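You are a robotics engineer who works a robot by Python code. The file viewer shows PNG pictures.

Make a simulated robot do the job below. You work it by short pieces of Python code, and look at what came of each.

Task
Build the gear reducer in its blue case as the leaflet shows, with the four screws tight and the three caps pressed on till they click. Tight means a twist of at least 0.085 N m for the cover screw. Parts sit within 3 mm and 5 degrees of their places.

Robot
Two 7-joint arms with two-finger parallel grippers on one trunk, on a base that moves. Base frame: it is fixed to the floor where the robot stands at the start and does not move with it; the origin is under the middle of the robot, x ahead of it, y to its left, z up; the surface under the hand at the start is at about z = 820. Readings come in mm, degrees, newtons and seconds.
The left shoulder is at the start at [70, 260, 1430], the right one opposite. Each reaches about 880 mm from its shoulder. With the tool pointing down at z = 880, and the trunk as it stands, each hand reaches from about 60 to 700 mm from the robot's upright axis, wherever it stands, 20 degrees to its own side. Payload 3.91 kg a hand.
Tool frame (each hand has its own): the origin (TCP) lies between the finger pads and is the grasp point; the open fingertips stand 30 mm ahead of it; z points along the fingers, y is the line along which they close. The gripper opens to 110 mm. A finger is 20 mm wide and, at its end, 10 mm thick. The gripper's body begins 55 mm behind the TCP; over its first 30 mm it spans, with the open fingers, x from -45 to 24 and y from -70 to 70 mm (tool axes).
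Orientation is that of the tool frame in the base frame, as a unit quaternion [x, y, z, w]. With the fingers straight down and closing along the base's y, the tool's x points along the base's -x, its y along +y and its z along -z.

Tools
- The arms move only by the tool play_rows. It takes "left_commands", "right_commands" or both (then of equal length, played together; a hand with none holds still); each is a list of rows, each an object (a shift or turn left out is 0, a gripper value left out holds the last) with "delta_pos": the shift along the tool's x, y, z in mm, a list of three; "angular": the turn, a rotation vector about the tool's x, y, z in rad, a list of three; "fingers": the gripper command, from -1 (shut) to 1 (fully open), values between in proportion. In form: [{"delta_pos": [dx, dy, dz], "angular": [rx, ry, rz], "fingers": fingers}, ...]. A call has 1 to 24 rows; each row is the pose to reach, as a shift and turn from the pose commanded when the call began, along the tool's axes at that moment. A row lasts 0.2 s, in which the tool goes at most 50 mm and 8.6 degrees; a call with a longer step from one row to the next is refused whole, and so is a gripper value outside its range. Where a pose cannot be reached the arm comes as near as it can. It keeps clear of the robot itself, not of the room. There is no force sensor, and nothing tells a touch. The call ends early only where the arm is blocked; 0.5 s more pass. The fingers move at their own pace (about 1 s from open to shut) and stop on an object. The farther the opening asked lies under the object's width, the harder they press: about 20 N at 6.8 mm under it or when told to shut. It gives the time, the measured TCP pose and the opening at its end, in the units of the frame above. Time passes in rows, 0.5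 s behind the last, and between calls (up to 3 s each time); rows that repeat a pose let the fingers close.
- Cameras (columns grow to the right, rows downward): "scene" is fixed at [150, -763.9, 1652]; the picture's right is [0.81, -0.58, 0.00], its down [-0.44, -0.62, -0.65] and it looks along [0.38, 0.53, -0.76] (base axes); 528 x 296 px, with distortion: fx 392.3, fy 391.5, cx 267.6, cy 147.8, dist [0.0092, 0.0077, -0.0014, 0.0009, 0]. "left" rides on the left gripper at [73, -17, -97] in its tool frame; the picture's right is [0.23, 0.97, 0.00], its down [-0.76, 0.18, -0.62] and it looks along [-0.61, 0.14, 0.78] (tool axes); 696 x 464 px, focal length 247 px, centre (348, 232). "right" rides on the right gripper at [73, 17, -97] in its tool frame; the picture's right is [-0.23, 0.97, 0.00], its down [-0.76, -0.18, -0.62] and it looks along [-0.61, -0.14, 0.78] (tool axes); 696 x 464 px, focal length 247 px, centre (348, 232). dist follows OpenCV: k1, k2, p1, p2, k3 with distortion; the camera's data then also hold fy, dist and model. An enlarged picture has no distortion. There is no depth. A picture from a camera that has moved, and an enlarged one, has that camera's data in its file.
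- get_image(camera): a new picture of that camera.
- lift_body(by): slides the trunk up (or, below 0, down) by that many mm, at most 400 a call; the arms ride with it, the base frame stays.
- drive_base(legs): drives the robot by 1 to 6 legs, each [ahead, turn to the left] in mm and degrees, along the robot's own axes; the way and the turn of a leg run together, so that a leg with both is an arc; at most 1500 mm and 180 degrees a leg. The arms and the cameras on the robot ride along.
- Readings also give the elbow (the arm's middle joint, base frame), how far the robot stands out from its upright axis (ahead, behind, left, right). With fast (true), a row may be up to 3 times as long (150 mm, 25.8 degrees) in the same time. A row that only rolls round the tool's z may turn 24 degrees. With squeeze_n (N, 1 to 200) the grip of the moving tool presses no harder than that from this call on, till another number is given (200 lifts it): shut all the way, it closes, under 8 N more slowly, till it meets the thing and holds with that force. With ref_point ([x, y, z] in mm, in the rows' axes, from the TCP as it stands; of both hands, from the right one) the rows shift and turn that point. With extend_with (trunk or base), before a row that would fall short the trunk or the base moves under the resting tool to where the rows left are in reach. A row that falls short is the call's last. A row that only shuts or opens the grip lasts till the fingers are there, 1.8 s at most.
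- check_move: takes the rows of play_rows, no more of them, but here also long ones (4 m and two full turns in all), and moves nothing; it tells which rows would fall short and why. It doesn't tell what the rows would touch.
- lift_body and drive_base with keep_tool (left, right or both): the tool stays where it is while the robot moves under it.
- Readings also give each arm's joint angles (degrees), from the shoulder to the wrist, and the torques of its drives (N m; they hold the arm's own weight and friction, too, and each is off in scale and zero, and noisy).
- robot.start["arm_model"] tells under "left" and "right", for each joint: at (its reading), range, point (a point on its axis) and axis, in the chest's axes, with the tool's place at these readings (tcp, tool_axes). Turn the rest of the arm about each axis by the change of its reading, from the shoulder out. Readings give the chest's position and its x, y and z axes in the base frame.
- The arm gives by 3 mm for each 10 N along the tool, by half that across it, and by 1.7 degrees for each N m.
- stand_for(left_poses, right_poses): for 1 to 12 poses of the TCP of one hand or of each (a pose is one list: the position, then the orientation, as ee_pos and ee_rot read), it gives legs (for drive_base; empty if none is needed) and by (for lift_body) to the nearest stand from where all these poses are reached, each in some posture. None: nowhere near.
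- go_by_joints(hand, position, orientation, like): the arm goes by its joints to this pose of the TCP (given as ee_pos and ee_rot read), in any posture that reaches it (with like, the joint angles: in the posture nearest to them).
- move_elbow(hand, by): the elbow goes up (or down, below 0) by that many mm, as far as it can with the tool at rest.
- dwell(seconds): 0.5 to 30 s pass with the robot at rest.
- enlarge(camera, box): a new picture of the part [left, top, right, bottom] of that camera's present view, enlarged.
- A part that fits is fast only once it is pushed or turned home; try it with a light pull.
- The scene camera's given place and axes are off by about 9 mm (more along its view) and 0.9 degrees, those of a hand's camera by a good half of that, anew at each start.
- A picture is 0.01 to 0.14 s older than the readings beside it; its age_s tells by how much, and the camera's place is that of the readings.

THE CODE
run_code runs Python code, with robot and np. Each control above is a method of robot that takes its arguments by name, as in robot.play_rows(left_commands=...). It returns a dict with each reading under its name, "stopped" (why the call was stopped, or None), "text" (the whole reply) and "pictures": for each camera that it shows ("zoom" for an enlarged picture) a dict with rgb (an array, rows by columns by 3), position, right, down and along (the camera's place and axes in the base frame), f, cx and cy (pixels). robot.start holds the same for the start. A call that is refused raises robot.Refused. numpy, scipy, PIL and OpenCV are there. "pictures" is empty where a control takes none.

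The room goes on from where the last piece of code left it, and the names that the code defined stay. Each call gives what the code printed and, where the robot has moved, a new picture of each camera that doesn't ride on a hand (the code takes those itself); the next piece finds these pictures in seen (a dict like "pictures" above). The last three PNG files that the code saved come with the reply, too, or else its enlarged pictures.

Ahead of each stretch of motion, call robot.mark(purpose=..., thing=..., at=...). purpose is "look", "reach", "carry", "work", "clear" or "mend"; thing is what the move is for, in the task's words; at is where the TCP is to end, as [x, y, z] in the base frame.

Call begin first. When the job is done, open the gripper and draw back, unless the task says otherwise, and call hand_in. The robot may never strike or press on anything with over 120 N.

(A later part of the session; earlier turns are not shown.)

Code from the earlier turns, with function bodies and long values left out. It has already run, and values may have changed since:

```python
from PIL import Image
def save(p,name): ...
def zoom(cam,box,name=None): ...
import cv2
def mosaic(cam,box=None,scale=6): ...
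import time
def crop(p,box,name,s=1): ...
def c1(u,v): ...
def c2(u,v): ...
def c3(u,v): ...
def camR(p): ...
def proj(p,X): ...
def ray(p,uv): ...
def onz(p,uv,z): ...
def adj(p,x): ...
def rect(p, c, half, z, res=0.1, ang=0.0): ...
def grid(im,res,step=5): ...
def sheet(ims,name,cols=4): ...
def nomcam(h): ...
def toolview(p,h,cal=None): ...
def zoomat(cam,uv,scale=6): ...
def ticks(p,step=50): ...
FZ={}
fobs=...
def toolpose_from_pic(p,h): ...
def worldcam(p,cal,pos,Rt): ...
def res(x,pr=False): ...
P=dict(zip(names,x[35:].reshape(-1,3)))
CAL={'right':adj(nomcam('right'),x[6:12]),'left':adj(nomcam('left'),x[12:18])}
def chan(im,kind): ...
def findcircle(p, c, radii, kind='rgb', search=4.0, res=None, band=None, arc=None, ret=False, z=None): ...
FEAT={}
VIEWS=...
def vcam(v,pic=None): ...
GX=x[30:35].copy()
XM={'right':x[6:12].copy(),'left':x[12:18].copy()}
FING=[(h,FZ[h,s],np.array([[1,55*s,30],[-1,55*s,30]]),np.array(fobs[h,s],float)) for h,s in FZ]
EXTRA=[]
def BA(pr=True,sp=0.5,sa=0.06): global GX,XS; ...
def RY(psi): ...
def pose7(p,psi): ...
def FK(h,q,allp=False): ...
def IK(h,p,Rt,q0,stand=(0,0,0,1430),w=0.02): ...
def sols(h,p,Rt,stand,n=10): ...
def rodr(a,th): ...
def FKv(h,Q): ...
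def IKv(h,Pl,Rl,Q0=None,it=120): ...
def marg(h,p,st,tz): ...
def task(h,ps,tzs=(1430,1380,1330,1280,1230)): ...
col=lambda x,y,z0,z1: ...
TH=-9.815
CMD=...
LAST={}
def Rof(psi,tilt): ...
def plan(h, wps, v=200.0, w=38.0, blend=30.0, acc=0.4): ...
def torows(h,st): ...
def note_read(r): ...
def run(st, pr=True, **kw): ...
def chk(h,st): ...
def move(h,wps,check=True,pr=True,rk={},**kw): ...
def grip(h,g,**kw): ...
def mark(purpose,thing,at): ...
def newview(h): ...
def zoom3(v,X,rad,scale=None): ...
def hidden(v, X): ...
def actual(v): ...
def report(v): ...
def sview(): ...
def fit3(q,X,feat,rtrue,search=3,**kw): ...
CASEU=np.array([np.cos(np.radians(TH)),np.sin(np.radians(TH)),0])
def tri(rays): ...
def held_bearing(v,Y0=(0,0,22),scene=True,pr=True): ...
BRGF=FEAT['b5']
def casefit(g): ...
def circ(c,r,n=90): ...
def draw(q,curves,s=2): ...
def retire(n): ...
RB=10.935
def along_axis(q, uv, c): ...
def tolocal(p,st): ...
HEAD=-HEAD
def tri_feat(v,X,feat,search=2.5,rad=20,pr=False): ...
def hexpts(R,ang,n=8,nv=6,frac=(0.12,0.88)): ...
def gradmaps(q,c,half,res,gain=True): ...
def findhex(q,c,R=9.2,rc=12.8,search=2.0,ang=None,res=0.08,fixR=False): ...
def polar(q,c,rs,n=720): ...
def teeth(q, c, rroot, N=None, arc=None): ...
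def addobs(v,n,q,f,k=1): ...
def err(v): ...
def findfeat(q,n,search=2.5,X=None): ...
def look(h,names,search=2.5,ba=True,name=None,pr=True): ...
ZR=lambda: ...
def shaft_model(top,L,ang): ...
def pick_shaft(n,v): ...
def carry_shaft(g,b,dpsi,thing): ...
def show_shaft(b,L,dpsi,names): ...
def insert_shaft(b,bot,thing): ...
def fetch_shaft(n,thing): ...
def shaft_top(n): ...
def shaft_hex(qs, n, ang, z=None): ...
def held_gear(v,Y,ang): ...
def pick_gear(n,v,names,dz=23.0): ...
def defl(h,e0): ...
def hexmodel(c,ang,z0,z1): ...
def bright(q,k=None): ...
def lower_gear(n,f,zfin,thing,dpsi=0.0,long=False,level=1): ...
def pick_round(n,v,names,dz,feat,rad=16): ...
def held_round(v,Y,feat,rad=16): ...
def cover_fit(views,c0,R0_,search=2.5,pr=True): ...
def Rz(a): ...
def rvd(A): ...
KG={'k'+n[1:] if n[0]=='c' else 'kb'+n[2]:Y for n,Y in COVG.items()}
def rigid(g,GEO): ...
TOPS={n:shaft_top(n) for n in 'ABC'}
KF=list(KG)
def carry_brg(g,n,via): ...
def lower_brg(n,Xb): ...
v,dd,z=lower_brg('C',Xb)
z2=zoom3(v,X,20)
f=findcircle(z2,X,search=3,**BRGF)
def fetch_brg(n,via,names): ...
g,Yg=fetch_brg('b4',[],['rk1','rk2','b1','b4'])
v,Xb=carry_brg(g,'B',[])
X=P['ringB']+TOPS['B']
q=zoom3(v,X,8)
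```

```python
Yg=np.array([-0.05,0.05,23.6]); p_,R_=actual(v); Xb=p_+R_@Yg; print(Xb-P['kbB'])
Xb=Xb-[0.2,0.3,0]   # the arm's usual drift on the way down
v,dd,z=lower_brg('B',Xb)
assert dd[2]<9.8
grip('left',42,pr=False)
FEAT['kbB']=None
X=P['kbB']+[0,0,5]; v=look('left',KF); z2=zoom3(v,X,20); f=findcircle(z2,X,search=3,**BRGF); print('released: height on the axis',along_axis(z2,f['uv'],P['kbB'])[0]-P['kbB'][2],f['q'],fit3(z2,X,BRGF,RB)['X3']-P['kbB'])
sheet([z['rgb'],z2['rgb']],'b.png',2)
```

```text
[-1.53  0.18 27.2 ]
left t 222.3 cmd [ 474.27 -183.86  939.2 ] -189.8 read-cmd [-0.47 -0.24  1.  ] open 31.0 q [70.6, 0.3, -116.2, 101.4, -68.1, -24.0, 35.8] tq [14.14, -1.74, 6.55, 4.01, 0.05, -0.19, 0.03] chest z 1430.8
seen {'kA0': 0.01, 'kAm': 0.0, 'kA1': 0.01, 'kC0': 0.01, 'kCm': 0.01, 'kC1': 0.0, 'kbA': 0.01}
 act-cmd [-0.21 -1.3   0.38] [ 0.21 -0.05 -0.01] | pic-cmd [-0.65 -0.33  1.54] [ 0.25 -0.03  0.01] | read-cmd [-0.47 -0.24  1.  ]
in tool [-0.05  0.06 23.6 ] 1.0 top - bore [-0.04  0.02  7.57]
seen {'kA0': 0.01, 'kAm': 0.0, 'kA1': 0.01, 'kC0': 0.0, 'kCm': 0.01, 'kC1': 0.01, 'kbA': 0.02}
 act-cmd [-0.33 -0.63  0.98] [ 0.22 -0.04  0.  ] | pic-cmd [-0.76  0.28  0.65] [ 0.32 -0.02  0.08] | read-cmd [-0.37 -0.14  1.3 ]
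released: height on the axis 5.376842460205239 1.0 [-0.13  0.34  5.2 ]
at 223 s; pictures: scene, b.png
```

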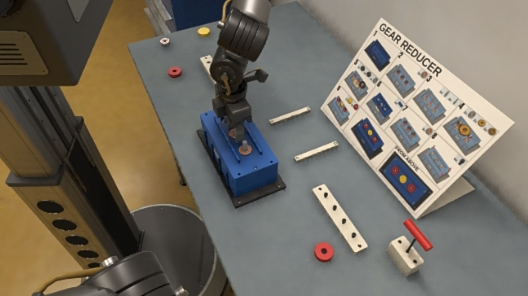

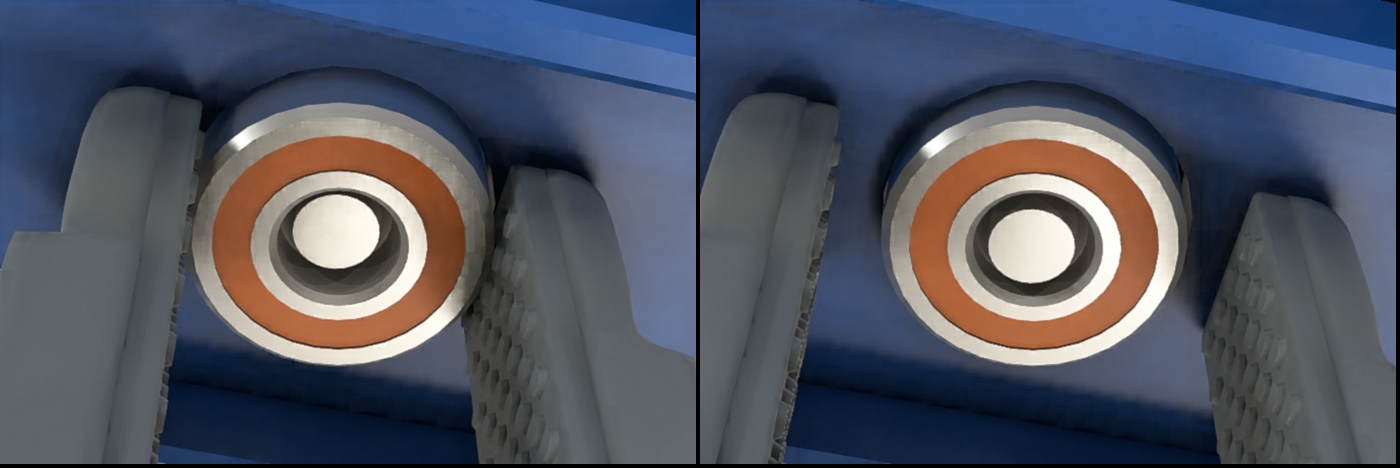

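```python
g,Yg=fetch_brg('b1',[dict(p=[590,200,945],b=80)],['rk1','rk2','b1'])
def carry_brg(g,n,via):
    t=P['ring'+n]+TOPS[n]
    mark('carry','bearing',[t[0],t[1],ZR()+15+24])
    move('left',[dict(p=g+[4,-14,50],b=30)]+via+[dict(p=[t[0]+20,t[1]+55,996],b=30),dict(p=[t[0]-0.3,t[1]+0.6,996],b=8,v=130),dict(p=t+[-0.3,0.6,40+6],v=60)])
    v=look('left',KF,name='a.png')
    p_,R_=actual(v); X=p_+R_@Yg; z=zoom3(v,X,20); f=fit3(z,X,BRGF,RB); X=f['X3']+0.2*ray(z,f['uv'])
    Y=R_.T@(X-p_); print('in tool',Y,'bearing - bore',X-P['kb'+n],'shaft - bore',t-P['kb'+n])
    return v,X,Y
v,Xb,Yg=carry_brg(g,'A',[dict(p=[565,150,945],b=80)])
```

```text
left t 227.7 cmd [542.75 380.24 879.39] -189.8 read-cmd [-0.15  0.66  1.31] open 46.0 q [32.7, 83.4, -124.7, 108.7, 1.9, -24.4, -62.2] tq [1.65, 19.51, 0.46, 3.77, 0.0, -0.1, -0.03] chest z 1431.1
seen {'rk2': 0.01, 'b1': 0.0}
 act-cmd [ 0.24 -0.17  1.13] [ 0.11  0.04 -0.04] | pic-cmd [-0.14 -0.68  1.65] [ 0.09  0.03 -0.09] | read-cmd [-0.15  0.66  1.31]
top A [ 0.09  0.32 96.9 ] q 1.00
top B [-0.53  0.11 67.9 ] q 1.00
left t 229.6 cmd [543.19 379.87 858.29] -189.8 read-cmd [0.31 0.03 1.41] open 31.0 q [27.9, 80.3, -120.9, 104.9, 2.9, -23.6, -61.3] tq [1.78, 19.65, 0.41, 3.2, 0.08, -0.19, -0.09] chest z 1431.1
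seen {}
 act-cmd [-0.1  -0.44  1.29] [ 0.04  0.04 -0.01] | pic-cmd [-0.5  -0.9   1.17] [ 0.04  0.04 -0.01] | read-cmd [0.31 0.03 1.41]
in tool [-0.5   0.06 24.36] [12.85  9.08] 1.0
left t 233.6 cmd [ 484.09 -124.55  987.36] -189.8 read-cmd [0.41 0.15 0.24] open 31.0 q [77.9, 5.4, -119.5, 119.4, -68.6, -25.2, 47.2] tq [13.67, -1.05, 5.99, 3.94, -0.03, -0.28, 0.01] chest z 1430.9
seen {'kA0': 0.01, 'kAm': 0.01, 'kA1': 0.0, 'kC0': 0.0, 'kCm': 0.01, 'kC1': 0.0, 'kbA': 0.01}
 act-cmd [ 0.07 -0.79  0.32] [ 0.11 -0.04  0.05] | pic-cmd [-0.44 -1.08  1.37] [ 0.11 -0.04  0.08] | read-cmd [0.41 0.15 0.24]
in tool [-0.59  0.06 24.91] bearing - bore [-0.73  0.69 54.27] shaft - bore [ 0.08  0.79 32.86]
at 234 s; pictures: scene, a.png
```

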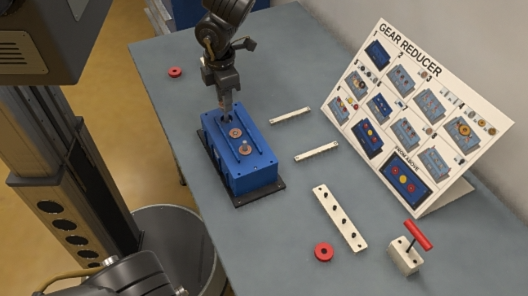

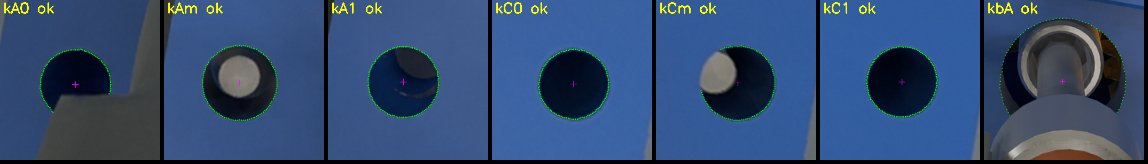

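```python
v,dd,z=lower_brg('A',Xb-[0.2,0.4,0])
assert dd[2]<9.8
grip('left',42,pr=False)
FEAT['kbA']=None
X=P['kbA']+[0,0,5]; v=look('left',KF); z2=zoom3(v,X,20); f=findcircle(z2,X,search=3,**BRGF); print('released: height on the axis',along_axis(z2,f['uv'],P['kbA'])[0]-P['kbA'][2],f['q'],fit3(z2,X,BRGF,RB)['X3']-P['kbA'])
sheet([z['rgb'],z2['rgb']],'b.png',2)
s=sview(); ims=[]
for n in ['sc1','sc4']: ims.append(cv2.resize(zoom3(s,P[n],20,6)['rgb'][98:198,214:314],None,fx=5,fy=5,interpolation=cv2.INTER_CUBIC))
ims.append(zoom3(s,P['khole']+[0,0,20],50,5)['rgb']); sheet(ims,'a.png',3)
```

```text
left t 236.0 cmd [ 485.02 -124.65  939.93] -189.8 read-cmd [-0.52 -1.65  1.07] open 31.0 q [72.2, 6.2, -121.6, 112.1, -64.8, -28.7, 39.2] tq [12.91, -1.58, 5.34, 4.88, -0.19, 0.05, 0.04] chest z 1432.1
seen {'kAm': 0.03, 'kA1': 0.02, 'kC0': 0.0, 'kCm': 0.01, 'kC1': 0.0}
 act-cmd [-0.14 -0.86  1.54] [ 0.12 -0.08 -0.01] | pic-cmd [ 0.25 -0.12  2.47] [ 0.18 -0.06 -0.02] | read-cmd [-0.52 -1.65  1.07]
in tool [-0.6   0.07 24.91] 0.7833333333333333 top - bore [0.   0.53 8.03]
seen {'kAm': 0.03, 'kA1': 0.01, 'kC0': 0.01, 'kCm': 0.0, 'kC1': 0.0}
 act-cmd [ 0.26 -0.08  1.11] [ 0.1  -0.09  0.02] | pic-cmd [ 0.9  -0.54  1.07] [ 0.09 -0.14  0.03] | read-cmd [-0.12  0.45  0.37]
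released: height on the axis 4.983070521044397 0.7833333333333333 [0.12 0.48 5.22]
at 237 s; pictures: scene, b.png, a.png
```

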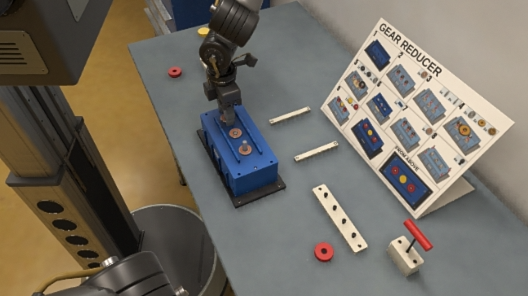

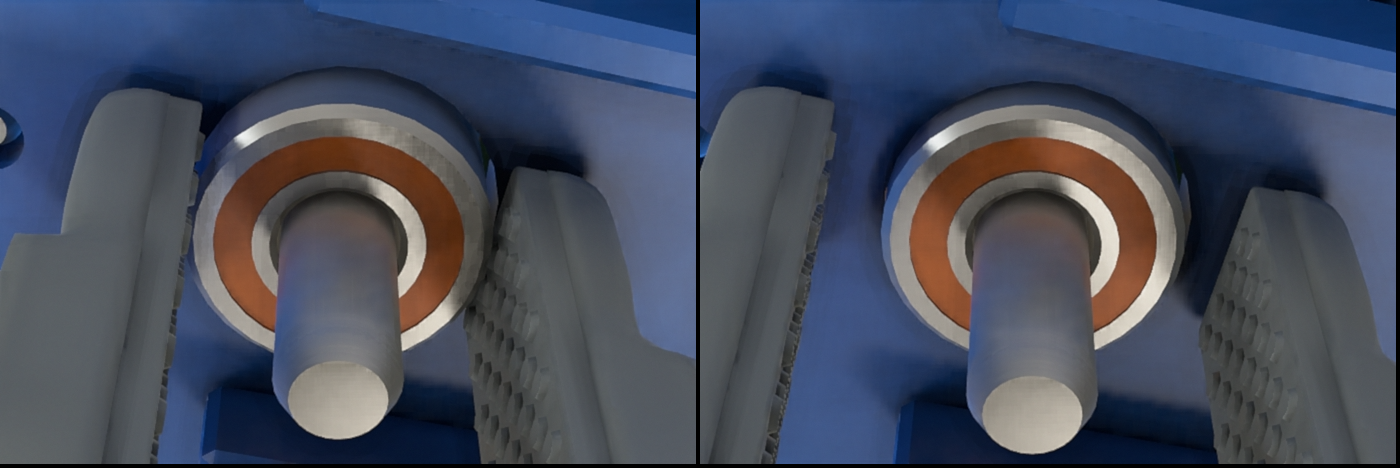

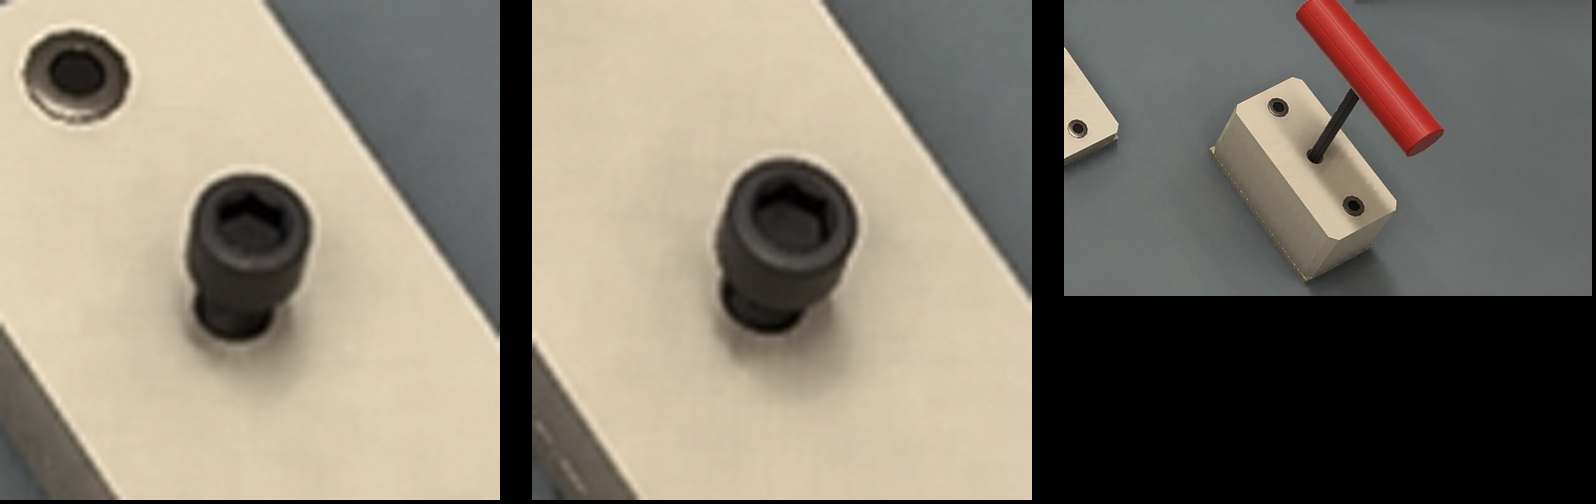

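```python
R0a=vcam(VIEWS[1]); S0a=vcam(VIEWS[0])
# key handle ends seen in both still views
for a,b in [(c3(1525,578),(97,790)),(c3(1350,358),(268,783))]:
    print(tri([(S0a['position'],ray(S0a,a)),(R0a['position'],ray(R0a,b))]))
print('holder',P['kh1'],P['kh2'],'rack',P['sr1'],P['sr2'])
ST=np.array([(x,y,a) for x in range(20,221,10) for y in range(-260,61,10) for a in range(-30,11,5)],float)
holesR=task('right',sum([col(*P[n][:2],935,1055) for n in ['kA0','kA1','kC0','kC1']],[]),(1430,))
keyR=task('right',col(608,-645,935,1000),(1430,)); keyR2=task('right',col(608,-645,935,1000),(1430,1380,1330))
scrR=task('right',col(575,-425,860,930)+col(554,-544,860,930)+col(477,-531,850,930),(1430,))
capL=task('left',col(485,-125,935,1000)+col(474,-184,935,980),(1430,)); pickL=task('left',col(686,359,850,920)+col(497,219,850,920),(1430,))
for nm,tot in [('all',np.min([holesR,keyR,scrR,capL,pickL],0)),('trunk',np.min([holesR,keyR2,scrR,capL,pickL],0)),('right only',np.min([holesR,keyR,scrR],0))]:
    print(nm)
    for k in np.argsort(-tot)[:4]: print('  ',ST[k],[int(a[k]) for a in (holesR,keyR,keyR2,scrR,capL,pickL)])
```

```text
(array([ 601.19, -677.45,  939.76]), [np.float64(0.08770743402142676), np.float64(0.08770743402164848)])
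(array([ 615.81, -609.54,  935.61]), [np.float64(0.28511474925150576), np.float64(0.28511474925141017)])
holder [ 611.76 -619.55  863.57] [ 603.21 -668.83  863.57] rack [ 578.6  -400.6   831.83] [ 549.57 -568.01  831.83]
all
   [ 90. -60. -10.] [11, 13, 17, 23, 11, 24]
   [100. -60. -10.] [11, 19, 19, 23, 11, 24]
   [ 90. -90.  -5.] [11, 20, 20, 23, 10, 15]
   [110. -60. -10.] [10, 20, 20, 23, 10, 24]
trunk
   [ 70. -60. -10.] [12, 0, 15, 22, 12, 19]
   [ 80. -60. -10.] [12, 7, 17, 22, 12, 24]
   [ 60. -60. -10.] [11, -8, 14, 22, 12, 14]
   [ 90. -60. -10.] [11, 13, 17, 23, 11, 24]
right only
   [  20. -130.    5.] [16, 21, 21, 23, 5, -28]
   [  30. -100.    0.] [16, 17, 17, 23, 7, -22]
   [  20. -140.    5.] [16, 21, 21, 23, 7, -28]
   [  20. -120.    5.] [16, 21, 21, 23, 4, -28]
at 237 s; pictures: none, as the robot has not moved
```

```python
def endpose(legs,st=(172.8,-14.2,-34.67)):
    x,y,a=st
    for s_,t_ in legs:
        ch=s_*(np.sinc(np.radians(t_)/2/np.pi)); x+=ch*np.cos(np.radians(a+t_/2)); y+=ch*np.sin(np.radians(a+t_/2)); a+=t_
    return x,y,a
cands=[[[0,t1],[-s_,t2]] for t1 in (15,20,25,30,35,40) for s_ in (60,80,100,120) for t2 in (-15,-10,-5,0,5,10)]
ST=np.array([endpose(l) for l in cands])
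holesR=task('right',sum([col(*P[n][:2],935,1055) for n in ['kA0','kA1','kC0','kC1']],[]),(1430,))
keyR=task('right',col(608,-645,940,1010),(1430,)); scrR=task('right',col(575,-425,860,930)+col(554,-544,860,930)+col(477,-531,850,930),(1430,))
tot=np.min([holesR,keyR,scrR],0)
for k in np.argsort(-tot)[:10]: print(cands[k],ST[k],[int(a[k]) for a in (holesR,keyR,scrR)])
```

```text
[[0, 40], [-60, -15]] [113.01 -11.93  -9.67] [9, 10, 23]
[[0, 30], [-80, 0]] [93.07 -7.69 -4.67] [9, 10, 24]
[[0, 35], [-80, -5]] [ 92.88 -11.17  -4.67] [9, 11, 24]
[[0, 35], [-60, -10]] [113.08  -9.32  -9.67] [9, 9, 23]
[[0, 40], [-80, -10]] [ 92.9  -14.66  -4.67] [9, 12, 24]
[[0, 25], [-80, 5]] [93.45 -4.22 -4.67] [9, 9, 24]
[[0, 25], [-100, 10]] [73.26 -6.07  0.33] [8, 10, 24]
[[0, 30], [-100, 5]] [ 72.9  -10.41   0.33] [8, 12, 24]
[[0, 35], [-100, 0]] [ 72.8  -14.78   0.33] [8, 13, 24]
[[0, 40], [-100, -5]] [ 72.95 -19.14   0.33] [8, 15, 24]
at 237 s; pictures: none, as the robot has not moved
```

```python
cands=[[[-s1,t1],[-s2,t2]] for s1 in (0,20,40) for t1 in (40,50,60,70) for s2 in (80,100,120,140,160) for t2 in (-40,-30,-20,-10,0)]
ST=np.array([endpose(l) for l in cands])
holesR=task('right',sum([col(*P[n][:2],935,1075) for n in ['kA0','kA1','kC0','kC1']],[]),(1430,))
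keyR=task('right',col(608,-645,950,1020),(1430,)); scrR=task('right',col(575,-425,860,930)+col(554,-544,860,930)+col(477,-531,850,930),(1430,))
tot=np.min([holesR,keyR,scrR],0)
for k in np.argsort(-tot)[:12]: print(cands[k],ST[k],[int(a[k]) for a in (holesR,keyR,scrR)])
```

```text
[[0, 60], [-160, -20]] [ 19.28 -56.29   5.33] [12, 12, 24]
[[0, 70], [-160, -30]] [ 24.47 -69.16   5.33] [11, 18, 24]
[[-20, 70], [-140, -30]] [ 24.24 -62.39   5.33] [11, 16, 24]
[[-40, 70], [-120, -30]] [ 24.   -55.63   5.33] [11, 15, 24]
[[-20, 60], [-140, -20]] [ 19.43 -49.47   5.33] [12, 11, 24]
[[-40, 60], [-160, -10]] [-15.11 -66.61  15.33] [10, 18, 26]
[[0, 60], [-100, -30]] [ 75.54 -31.93  -4.67] [10, 11, 23]
[[-20, 60], [-80, -30]] [ 75.96 -26.83  -4.67] [10, 10, 23]
[[0, 70], [-100, -40]] [ 78.3  -40.1   -4.67] [9, 16, 23]
[[-20, 70], [-160, -30]] [  5.7  -69.26   5.33] [14, 9, 24]
[[-20, 70], [-80, -40]] [ 78.42 -35.03  -4.67] [9, 14, 23]
[[-40, 70], [-160, -20]] [ -8.64 -82.52  15.33] [9, 20, 26]
at 237 s; pictures: none, as the robot has not moved
```

```python
c=CMD['left']['p'].copy(); parkL=np.array([672,127,1010.])
mark('clear','bearing',parkL)
move('left',[dict(p=[c[0],c[1],1000],b=22),dict(p=parkL)])
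def drive(legs):
    global HEAD
    h0=HEAD; c0=np.array(LAST['robot x, y, heading'][:2]+[0.])
    r=robot.drive_base(legs=legs); note_read(r); print(r['stopped'],r['robot x, y, heading'])
    HEAD=np.degrees(np.arctan2(r['chest axes'][0][1],r['chest axes'][0][0]))
    for h in CMD:
        pic=robot.get_image(camera=h)['pictures'][h]; pos,Rt=toolpose_from_pic(pic,h)
        ps=CMD[h]['psi']+HEAD-h0; e=rvd(Rt@RY(ps).T); print(h,pos,r[h+'_ee_pos'],'rot vs. expected',e)
        CMD[h].update(p=(pos+np.array(r[h+'_ee_pos']))/2,psi=ps+e[2],tilt=np.radians([e[0],e[1],0]))
    return r
mark('reach','screw',P['sc1']+[0,0,60])
r=drive([[0,60],[-120,-26]])
print(r['right_joint angles'],r['right_elbow'])
```

```text
left t 239.7 cmd [ 672.  127. 1010.] -189.8 read-cmd [ 0.  -0.5 -0.1] open 42.1 q [82.7, 64.5, -120.9, 124.9, -59.5, -23.2, -10.3] tq [9.41, 2.21, 4.99, 3.88, -0.12, -0.29, -0.01] chest z 1432.3
None [56.5, -42.0, -0.2]
right [ 338.   -541.11 1030.53] [336.4, -541.9, 1029.6] rot vs. expected [-0.01  0.11 -0.04]
left [ 388.05  356.06 1011.04] [390.2, 357.6, 1009.5] rot vs. expected [0.15 0.06 0.  ]
[82.6, 85.3, -116.5, 122.7, -60.9, -18.0, 42.8] [180.7, -677.2, 1412.0]
at 245 s; pictures: scene
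```

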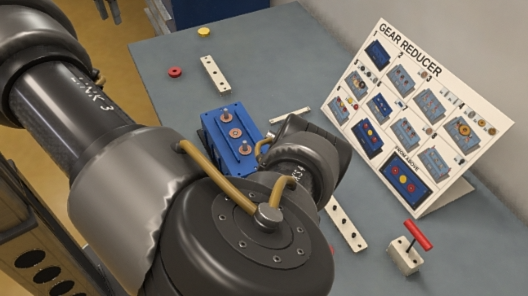

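```python
u_=(P['sr2']-P['sr1']); u_/=np.linalg.norm(u_); mid=(P['sr1']+P['sr2'])/2
for k in range(4): P['sc%d'%(k+1)]=mid+u_*(k-1.5)*40+[0,0,11]
print([P['sc%d'%k] for k in (1,2,3,4)])
g=P['sc1']+[0,0,26.0]
mark('reach','screw',g)
move('right',[dict(p=g+[-25,-12,70],psi=170+TH+5,g=22,tilt=np.zeros(3),b=40),dict(p=g+[0,0,16],psi=180+TH,v=110)],w=40)
v=look('right',['sr1','sr2','kh1','kh2','kC0','kC1','kCm'],name='a.png')
z=zoom3(v,P['sc1']-[0,0,4],8,6); 
sheet([bright(z)['rgb'],v['pic']['rgb']],'b.png')
```

```text
[array([ 574.34, -425.19,  842.83]), array([ 567.5 , -464.6 ,  842.83]), array([ 560.67, -504.01,  842.83]), array([ 553.83, -543.42,  842.83])]
right t 248.9 cmd [ 574.34 -425.19  884.83] 170.2 read-cmd [-0.94 -1.11  0.17] open 22.0 q [72.4, 36.0, -122.8, 70.4, -45.1, -0.3, -41.6] tq [21.15, 4.01, 3.34, 0.33, 0.17, -0.06, -0.27] chest z 1430.3
seen {'sr1': 0.0, 'sr2': 0.0}
 act-cmd [-0.93 -1.55  0.46] [-0.1   0.22 -0.22] | pic-cmd [ 0.18 -0.98 -0.61] [-0.08  0.21 -0.22] | read-cmd [-0.94 -1.11  0.17]
at 249 s; pictures: scene, a.png, b.png
```

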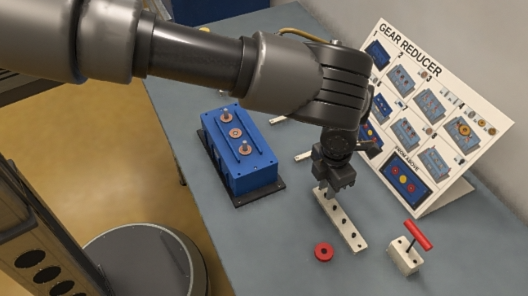

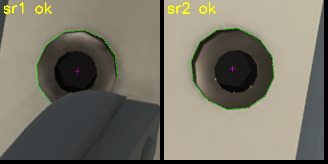

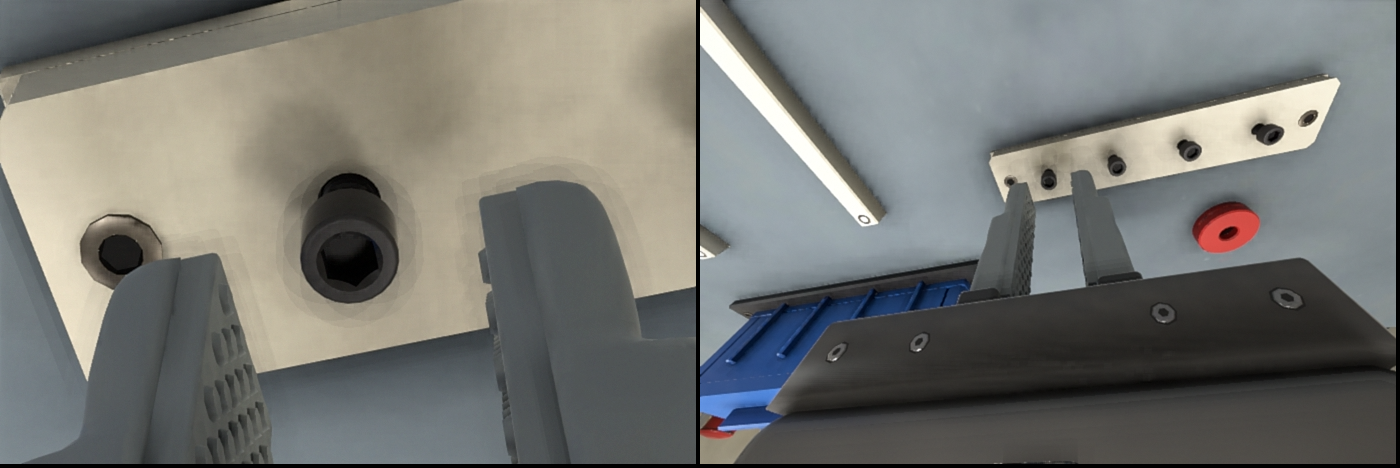

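```python
def fing_res():
    return np.concatenate([(proj(toolview(p,h,CAL[h]),Y*[GX[4],1,1])-uv).ravel() for h,p,Y,uv in FING])
print(fing_res(),XM['right'][:3],XM['left'][:3])
FING=[(h,FZ[h,s],np.array([[1,56*s,30],[-1,56*s,30]]),np.array(fobs[h,s],float)) for h,s in FZ]
t0=time.time(); BA(True); print(time.time()-t0)
print(fing_res(),GX); report(v); print('rim',ZR())
```

```text
[ 5.38  4.03  4.86  1.18 -5.7  -0.49 -6.56  3.16  4.26  0.1   6.94  1.2  -6.36  5.29 -5.28  8.3 ] [-5.53 -3.83  6.92] [ 7.8  -1.63 -6.4 ]
scene [-2.44  1.75 -5.99 -0.73 -0.03 -0.2 ] +- [0.45 0.31 0.54 0.02 0.03 0.02]
right [-5.27 -3.77  5.83  0.21 -0.13 -0.36] +- [0.12 0.09 0.21 0.03 0.04 0.03]
left [ 8.07 -1.71 -7.5  -0.24  0.33  0.23] +- [0.1  0.1  0.2  0.02 0.02 0.02]
left [-0.12 -0.2  -0.5   0.01  0.01 -0.03] n 7 rms mm 0.01 worst kA0 0.01
left [-0.2   0.16 -0.27 -0.06 -0.02  0.01] n 5 rms mm 0.02 worst kAm 0.03
left [-0.34  0.08  0.38  0.    0.05 -0.01] n 5 rms mm 0.02 worst kAm 0.03
right [-0.79 -0.22  0.7  -0.02  0.01 -0.01] n 2 rms mm 0.00 worst sr1 0.00
ringB [ 474.09 -184.4   845.56] +- [0.12 0.12 0.22]
13.712321996688843
[-1.1  -0.07 -1.13 -4.14 -0.44 -1.93 -0.92  0.41 -1.27 -0.74  0.89 -1.31  0.55  1.57  1.12  2.94] [ 23.6   45.83  25.12 -64.79   9.75]
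 act-cmd [-1.17 -1.27  0.47] [-0.09  0.22 -0.23] | pic-cmd [ 0.18 -0.98 -0.61] [-0.08  0.21 -0.22] | read-cmd [-0.94 -1.11  0.17]
rim 899.5532906089584
at 249 s; pictures: none, as the robot has not moved
```

```python
S0a=vcam(VIEWS[0]); ims=[]
u_=(P['sr2']-P['sr1']); u_/=np.linalg.norm(u_); mid=(P['sr1']+P['sr2'])/2
def screw_model(c,ang,H=6,L=16):
    c=np.array(c); return [circ(c,4.3,24),circ(c-[0,0,0.7],5,24),circ(c-[0,0,H],5,24),np.c_[hexpts(3.2,ang,3,frac=(0,1))[0]+c[:2],np.full(18,c[2])]]
for k in range(4):
    n='sc%d'%(k+1); P[n]=mid+u_*(k-1.5)*40+[0,0,11]
    z=zoom3(v,P[n],8,6); f=findhex(z,P[n],R=3.25,rc=4.4,search=1.5,res=0.03); f2=findhex(S0a,f['X'],R=3.25,rc=4.4,search=1.5,res=0.03,fixR=True)
    T,e=tri([(z['position'],ray(z,f['uv'])),(S0a['position'],ray(S0a,f2['uv']))]); print(n,T-P[n],'%.2f'%e[0],'ang %.1f %.1f R %.2f rc %.2f'%(f['ang'],f2['ang'],f['R'],f['rc']))
    ims+=[f['im'],f2['im']]
sheet(ims,'a.png',4)
```

```text
sc1 [0.09 0.3  1.06] 0.21 ang 53.6 41.8 R 3.24 rc 4.44
sc2 [-0.17 -0.18  1.73] 0.00 ang 30.8 46.2 R 3.40 rc 4.42
sc3 [-0.26  0.16  1.33] 0.22 ang 55.3 34.5 R 3.20 rc 4.40
sc4 [-0.12 -0.12  1.43] 0.01 ang 0.9 25.9 R 3.68 rc 4.68
at 249 s; pictures: a.png
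```

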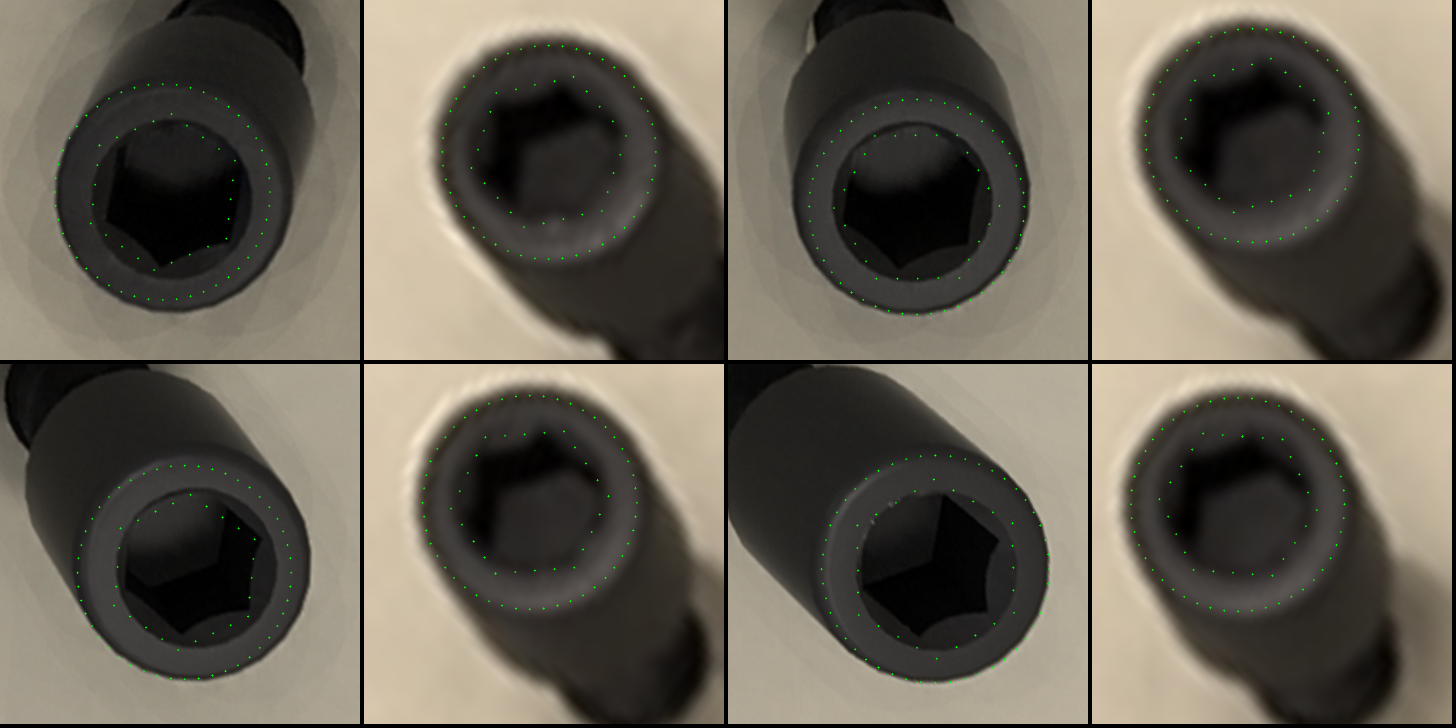

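```python
def logq(q):
    q=dict(q); q['rgb']=np.clip(70*np.log(q['rgb'].astype(float)/8+1),0,255).astype(np.uint8); return q
MOUTH=dict(radii=[(3.35,1)],kind='gray',band=0.3,res=0.03)
ims=[]; rays=[]
for k in range(4):
    n='sc%d'%(k+1); X=mid+u_*(k-1.5)*40+[0,0,12.3]
    z=logq(zoom3(v,X,8,6)); f=findcircle(z,X,search=1.0,ret=True,**MOUTH); ims.append(f['im'])
    print(n,f['X']-X,f['r'],'%.2f'%f['q'],along_axis(z,f['uv'],X))
    P[n]=f['X']
sheet(ims,'a.png',4)
g=P['sc1']+[0,0,25.2]-err(v)
move('right',[dict(p=g)],v=60,pr=False)
v=look('right',['sr1','sr2']); p_,R_=actual(v); print('screw in tool before closing',R_.T@(P['sc1']-p_))
```

```text
sc1 [-0.16  0.08  0.  ] [3.26] 0.98 (np.float64(845.4143251036717), array([0.  , 0.01]))
sc2 [-0.18 -0.05  0.  ] [3.26] 1.00 (np.float64(845.4133422539023), array([ 0.  , -0.01]))
sc3 [-0.21 -0.16  0.  ] [3.26] 0.97 (np.float64(845.436511633912), array([ 0.01, -0.01]))
sc4 [-0.27 -0.31  0.  ] [3.24] 0.97 (np.float64(845.4947699117109), array([ 0., -0.]))
seen {'sr2': 0.0}
 act-cmd [-0.92 -1.97  1.09] [-0.04  0.27 -0.14] | pic-cmd [-0.69 -1.87  1.5 ] [-0.05  0.27 -0.14] | read-cmd [-1.07 -2.35  0.9 ]
screw in tool before closing [-0.25 -0.68 25.82]
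at 250 s; pictures: scene, a.png
```

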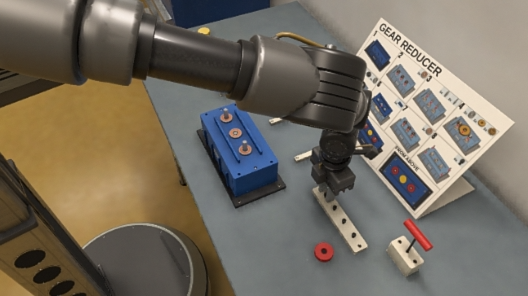

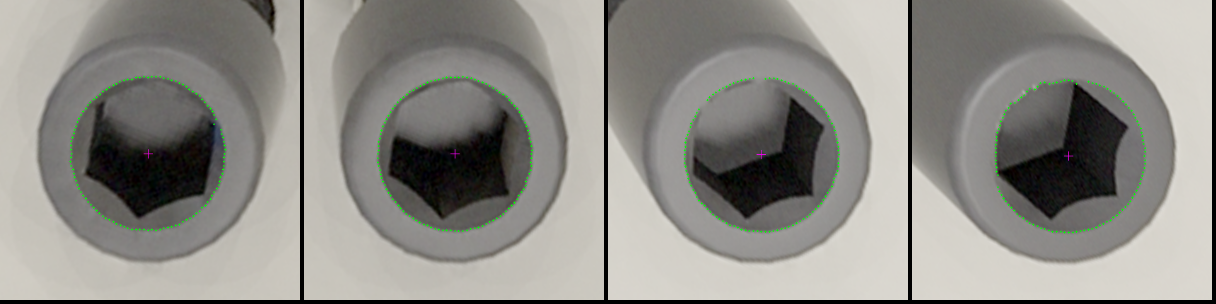

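```python
for k in range(4): P['sc%d'%(k+1)]=mid+u_*(k-1.5)*40+[0,0,12.65]
MOUTH['radii']=[(3.26,1)]
def held_screw(v,Y,pr=True):
    p_,R_=actual(v); X=p_+R_@Y; z=zoom3(v,X,8,6); f=findcircle(logq(z),X,search=1.5,ret=True,**MOUTH); Y2=R_.T@(f['X']-p_)
    if pr: print('screw in tool',Y2,f['r'],'%.2f'%f['q'])
    return Y2,z,f
Ys=R_.T@(P['sc1']-p_)
grip('right',0)
vv=newview('right'); Ys,z,f=held_screw(vv,Ys)
t=P['kC1']; c=CMD['right']['p'].copy()
mark('carry','screw',t+[0,0,35])
move('right',[dict(p=c+[0,0,16],v=40,b=0),dict(p=c+[-12,16,85],psi=200,b=30),dict(p=t+[0.5,1.2,72],psi=290,b=12),dict(p=t+[0.5,1.2,55],psi=305,v=60)],w=41)
v=look('right',KF+['sr1'],name='a.png'); Ys,z,f=held_screw(v,Ys); p_,R_=actual(v); X=p_+R_@Ys; print('head top - hole',X-P['kC1'])
z=bright(zoom3(v,X-[0,0,14],12,6)); s=sview(); zs=zoom3(s,X-[0,0,14],12,6)
mdl=[circ(X,3.26,20),circ(X-[0,0,6],5,24),circ(X-[0,0,22],3,20),circ(P['kC1'],3.32,20)]
sheet([draw(z,mdl)[150:800,350:1050],draw(zs,mdl,6)[550:1200,1250:1950]],'b.png')
```

```text
right t 250.8 cmd [ 575.47 -423.65  869.8 ] 170.2 read-cmd [-1.27 -1.95  0.7 ] open 8.5 q [70.5, 34.5, -122.8, 67.1, -43.9, 0.5, -42.5] tq [21.44, 3.79, 2.77, 0.04, -0.04, -0.05, -0.23] chest z 1430.3
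screw in tool [-0.17 -0.12 25.47] [3.27] 0.78
right t 255.5 cmd [ 495.89 -307.15  964.59] 305.0 read-cmd [-0.39 -1.85  0.31] open 8.5 q [82.8, 33.6, -125.2, 105.1, -53.0, -15.5, -146.6] tq [19.87, 1.81, 3.85, 1.21, 0.0, 0.07, -0.29] chest z 1431.7
seen {'kC0': 0.0, 'kCm': 0.01, 'kC1': 0.01}
 act-cmd [-0.62 -1.99  1.01] [-0.09 -0.16 -0.37] | pic-cmd [-0.22 -1.12 -0.31] [-0.08 -0.16 -0.37] | read-cmd [-0.39 -1.85  0.31]
screw in tool [-1.48 -0.12 25.48] [3.29] 0.39
head top - hole [ 0.66 -2.16 30.6 ]
at 256 s; pictures: scene, a.png, b.png
```

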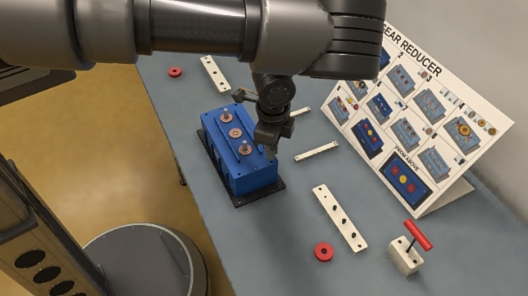

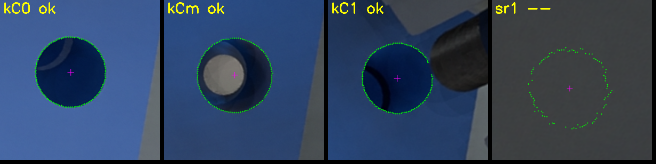

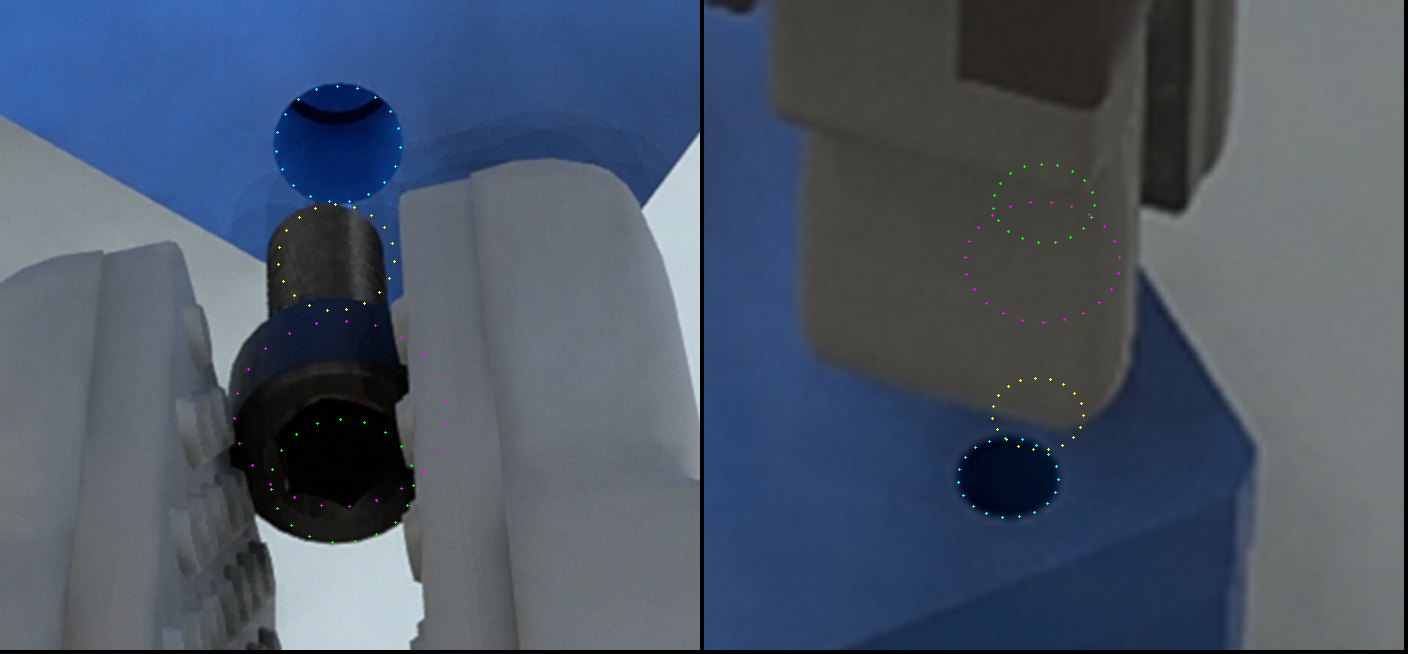

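```python
Ys=np.array([-0.17,-0.12,25.47]); X=p_+R_@Ys; print('head top - hole',X-P['kC1'])
z=logq(zoom3(v,X-[0,0,10],12,6)); ims=[]
for L in (14,16):
    mdl=[circ(X,3.26,30),circ(X-[0,0,6],5,40),circ(X-[0,0,6+L-0.6],3,30),circ(P['kC1']-[0,0,10],3.32,30),circ(X,4.5,40)]
    u=proj(z,X-[0,0,10]); ims.append(draw(z,mdl,3)[int(u[1]*3)-480:int(u[1]*3)+330,int(u[0]*3)-250:int(u[0]*3)+250])
sheet(ims,'b.png')
```

```text
head top - hole [-0.09 -1.08 30.6 ]
at 256 s; pictures: b.png
```

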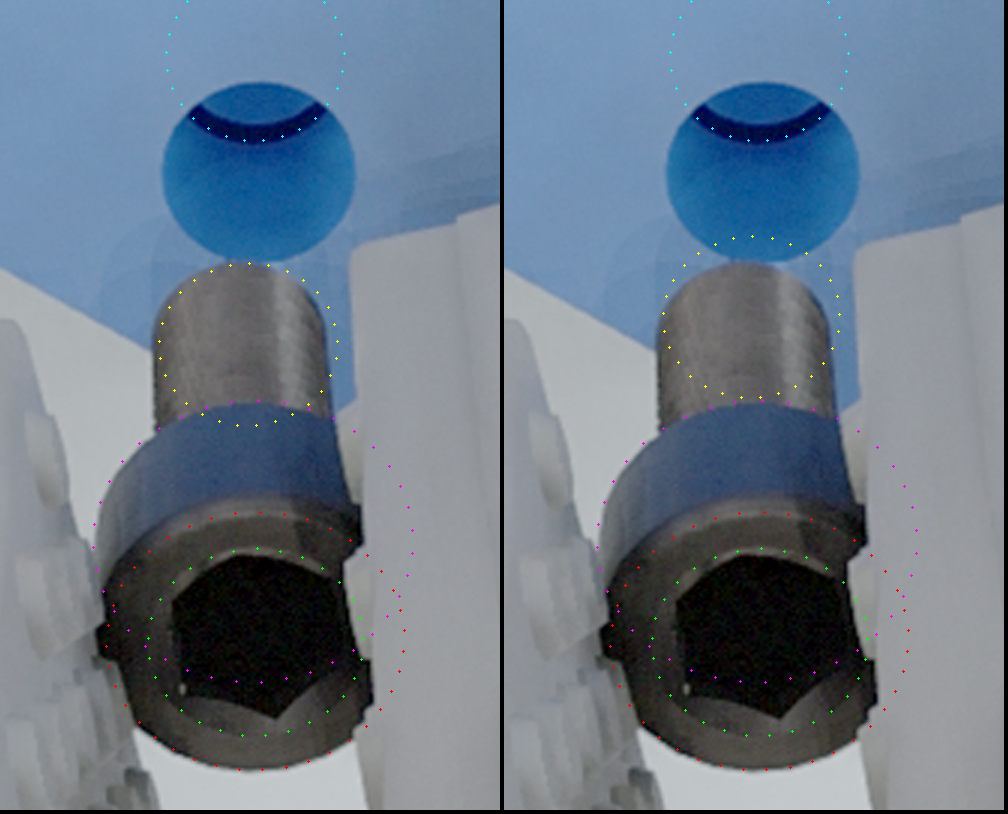

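```python
Ytip=Ys+[0,-0.25,20]
def tip_off(v,k):
    p_,R_=actual(v); tip=p_+R_@Ytip; aim=0.35*P[k]+0.65*P['h'+k[1:]]; aim[2]=P[k][2]; return tip-aim
d=tip_off(v,'kC1'); print(d); c=CMD['right']['p'].copy()
move('right',[dict(p=c-d+[0,0,2.2])],v=25)
v=look('right',['kC0','kCm','kA0','kA1','kAm']); d=tip_off(v,'kC1'); print(d)
p_,R_=actual(v); X=p_+R_@Ys; z=logq(zoom3(v,X-[0,0,10],12,6))
mdl=[circ(X,3.26,30),circ(X-[0,0,6],5,40),circ(p_+R_@Ytip+[0,0,.6],3,30),circ(P['kC1'],3.32,30)]
u=proj(z,X-[0,0,10]); Image.fromarray(draw(z,mdl,3)[int(u[1]*3)-380:int(u[1]*3)+330,int(u[0]*3)-250:int(u[0]*3)+250]).save('b.png')
```

```text
[-0.16 -1.56 10.6 ]
right t 256.6 cmd [ 496.04 -305.6   956.19] 305.0 read-cmd [-0.74 -0.3  -0.09] open 8.5 q [81.7, 33.0, -125.2, 103.8, -52.3, -15.8, -147.2] tq [19.64, 2.29, 3.56, 1.25, 0.14, -0.05, -0.29] chest z 1431.7
seen {'kC0': 0.01, 'kCm': 0.01}
 act-cmd [-0.49 -1.81  0.74] [-0.1  -0.19 -0.27] | pic-cmd [ 0.41 -1.24  0.32] [-0.1  -0.19 -0.25] | read-cmd [-0.74 -0.3  -0.09]
[0.13 0.13 1.99]
at 257 s; pictures: scene, b.png
```

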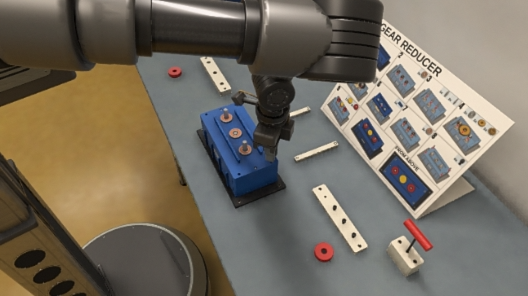

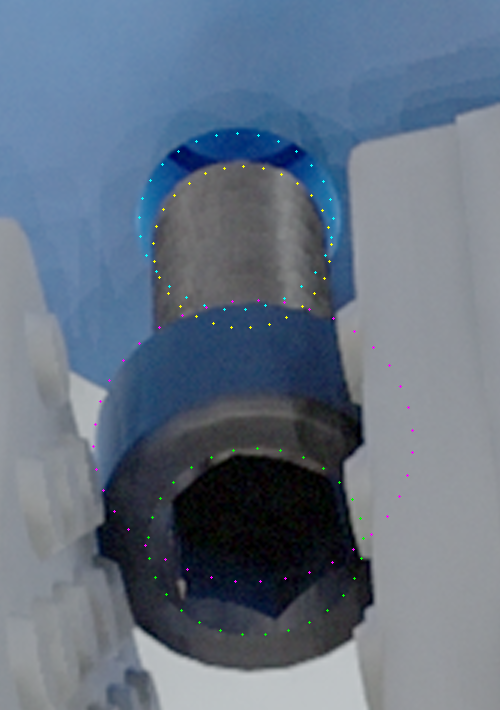

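```python
c=CMD['right']['p'].copy()
mark('work','screw',c+[0,0,-13.3])
move('right',[dict(p=c+[-0.1,0,-13.3])],v=14)
def screw_state(k,names=None,show='b.png'):
    v=look('right',[n for n in KF if n!=k]); p_,R_=actual(v); X=p_+R_@Ys
    print('head top (if unmoved in the fingers) - hole',X-P[k],'open',LAST['right_opening'])
    z=logq(zoom3(v,X-[0,0,4],12,6)); mdl=[circ(X,3.26,30),circ(X-[0,0,6],5,40),circ(P[k],3.32,30)]
    u=proj(z,X-[0,0,4]); im=draw(z,mdl,3)[int(u[1]*3)-330:int(u[1]*3)+300,int(u[0]*3)-300:int(u[0]*3)+300]
    if show: Image.fromarray(im).save(show)
    return v,X,im
v,X,im=screw_state('kC1')
print(LAST['text'])
```

```text
right t 258.2 cmd [ 495.94 -305.6   942.89] 305.0 read-cmd [ 0.86 -1.2   2.81] open 8.5 q [80.2, 32.6, -125.4, 102.1, -51.3, -16.2, -148.3] tq [17.9, 1.56, 2.9, 1.09, 0.42, 0.08, -0.32] chest z 1432.5
seen {'kC0': 0.0, 'kCm': 0.01}
 act-cmd [-0.72 -1.77  2.92] [-0.08 -0.24 -0.35] | pic-cmd [ 0.18 -0.36  3.23] [-0.08 -0.25 -0.36] | read-cmd [ 0.86 -1.2   2.81]
head top (if unmoved in the fingers) - hole [-0.17  0.61 10.89] open 8.5
time_s: 258.2
left_ee_pos: [389.0, 357.0, 1011.1]
left_ee_rot: [0.977, 0.213, 0.001, -0.001]
left_opening: 42.1
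left_joint angles: [82.6, 64.5, -120.6, 125.0, -59.8, -23.2, -10.1]
left_joint torques: [9.39, 1.58, 5.54, 3.02, 0.13, -0.24, -0.13]
left_elbow: [314.2, 546.0, 1390.7]
right_ee_pos: [496.8, -306.8, 945.7]
right_ee_rot: [0.464, 0.886, 0.0, 0.001]
right_opening: 8.5
right_joint angles: [80.2, 32.6, -125.4, 102.1, -51.3, -16.2, -148.3]
right_joint torques: [17.9, 1.56, 2.9, 1.09, 0.42, 0.08, -0.32]
right_elbow: [451.9, -487.6, 1357.3]
right joints allow a turn about the tool's z of: [330.0, -30.0]
trunk travel left (down, up): [-942.0, -2.0]
robot x, y, heading: [56.5, -42.0, -0.2]
stands out: [517.0, 284.0, 668.0, 523.0]
chest position: [57.2, -41.9, 1432.5]
chest axes: [[1.0, -0.0037, 0.0005], [0.0037, 1.0, -0.0002], [-0.0005, 0.0002, 1.0]]
at 258 s; pictures: scene, b.png
```

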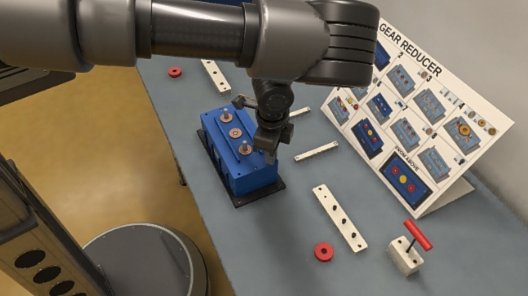

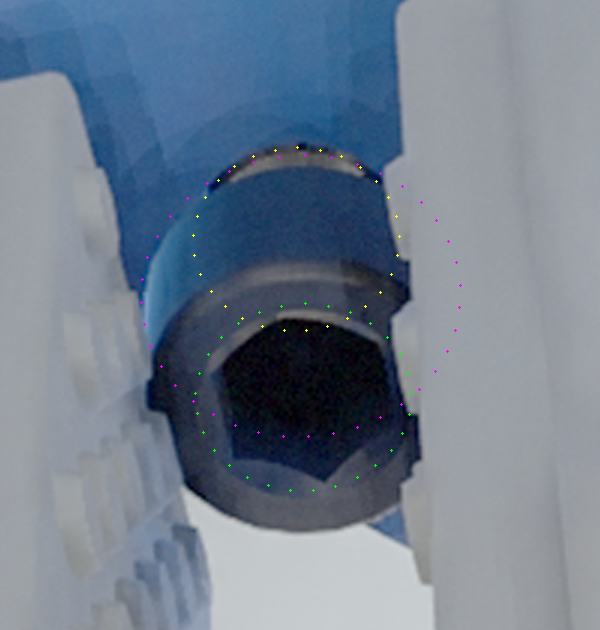

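```python
def roll(h,dpsi,step=22.0,g=None,pr=True,**kw):
    # pure roll about the tool's z; dpsi < 0 is clockwise from above
    a=abs(dpsi); n=int(np.ceil(a/step))+1 if a>step else 1
    w_=np.ones(n)
    if n>2: w_[0]=w_[-1]=0.5
    th=np.cumsum(w_)/w_.sum()*(-dpsi); g=CMD[h]['g'] if g is None else g
    rows=[dict(delta_pos=[0,0,0],angular=[0,0,float(np.radians(t))],fingers=float(g/55-1)) for t in th]
    r=robot.play_rows(**{h+'_commands':rows},**kw); note_read(r); CMD[h]['psi']+=dpsi; CMD[h]['g']=g
    if r['stopped']: print('STOPPED',r['text']); raise RuntimeError('stopped')
    if pr: print(h,'t',r['time_s'],'psi %.0f'%CMD[h]['psi'],'read-cmd',np.array(r[h+'_ee_pos'])-CMD[h]['p'],'open',r[h+'_opening'],'q',r[h+'_joint angles'],'tq',r[h+'_joint torques'])
roll('right',-320,step=18)
v,X,im=screw_state('kC1')
save(v['pic'],'a.png')
```

```text
right t 262.4 psi -15 read-cmd [-1.44 -2.4   2.31] open 8.5 q [60.5, 38.1, -90.6, 98.8, -74.1, -25.5, 162.3] tq [17.57, 3.34, 3.8, 1.69, 0.16, 0.08, -0.21]
seen {'kCm': 0.0}
 act-cmd [-0.86 -2.09  2.07] [-0.04  0.1  -0.27] | pic-cmd [-1.47 -1.8   1.72] [-0.04  0.1  -0.27] | read-cmd [-1.44 -2.4   2.31]
head top (if unmoved in the fingers) - hole [-0.3   0.36 10.05] open 8.5
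at 262 s; pictures: scene, b.png, a.png
```

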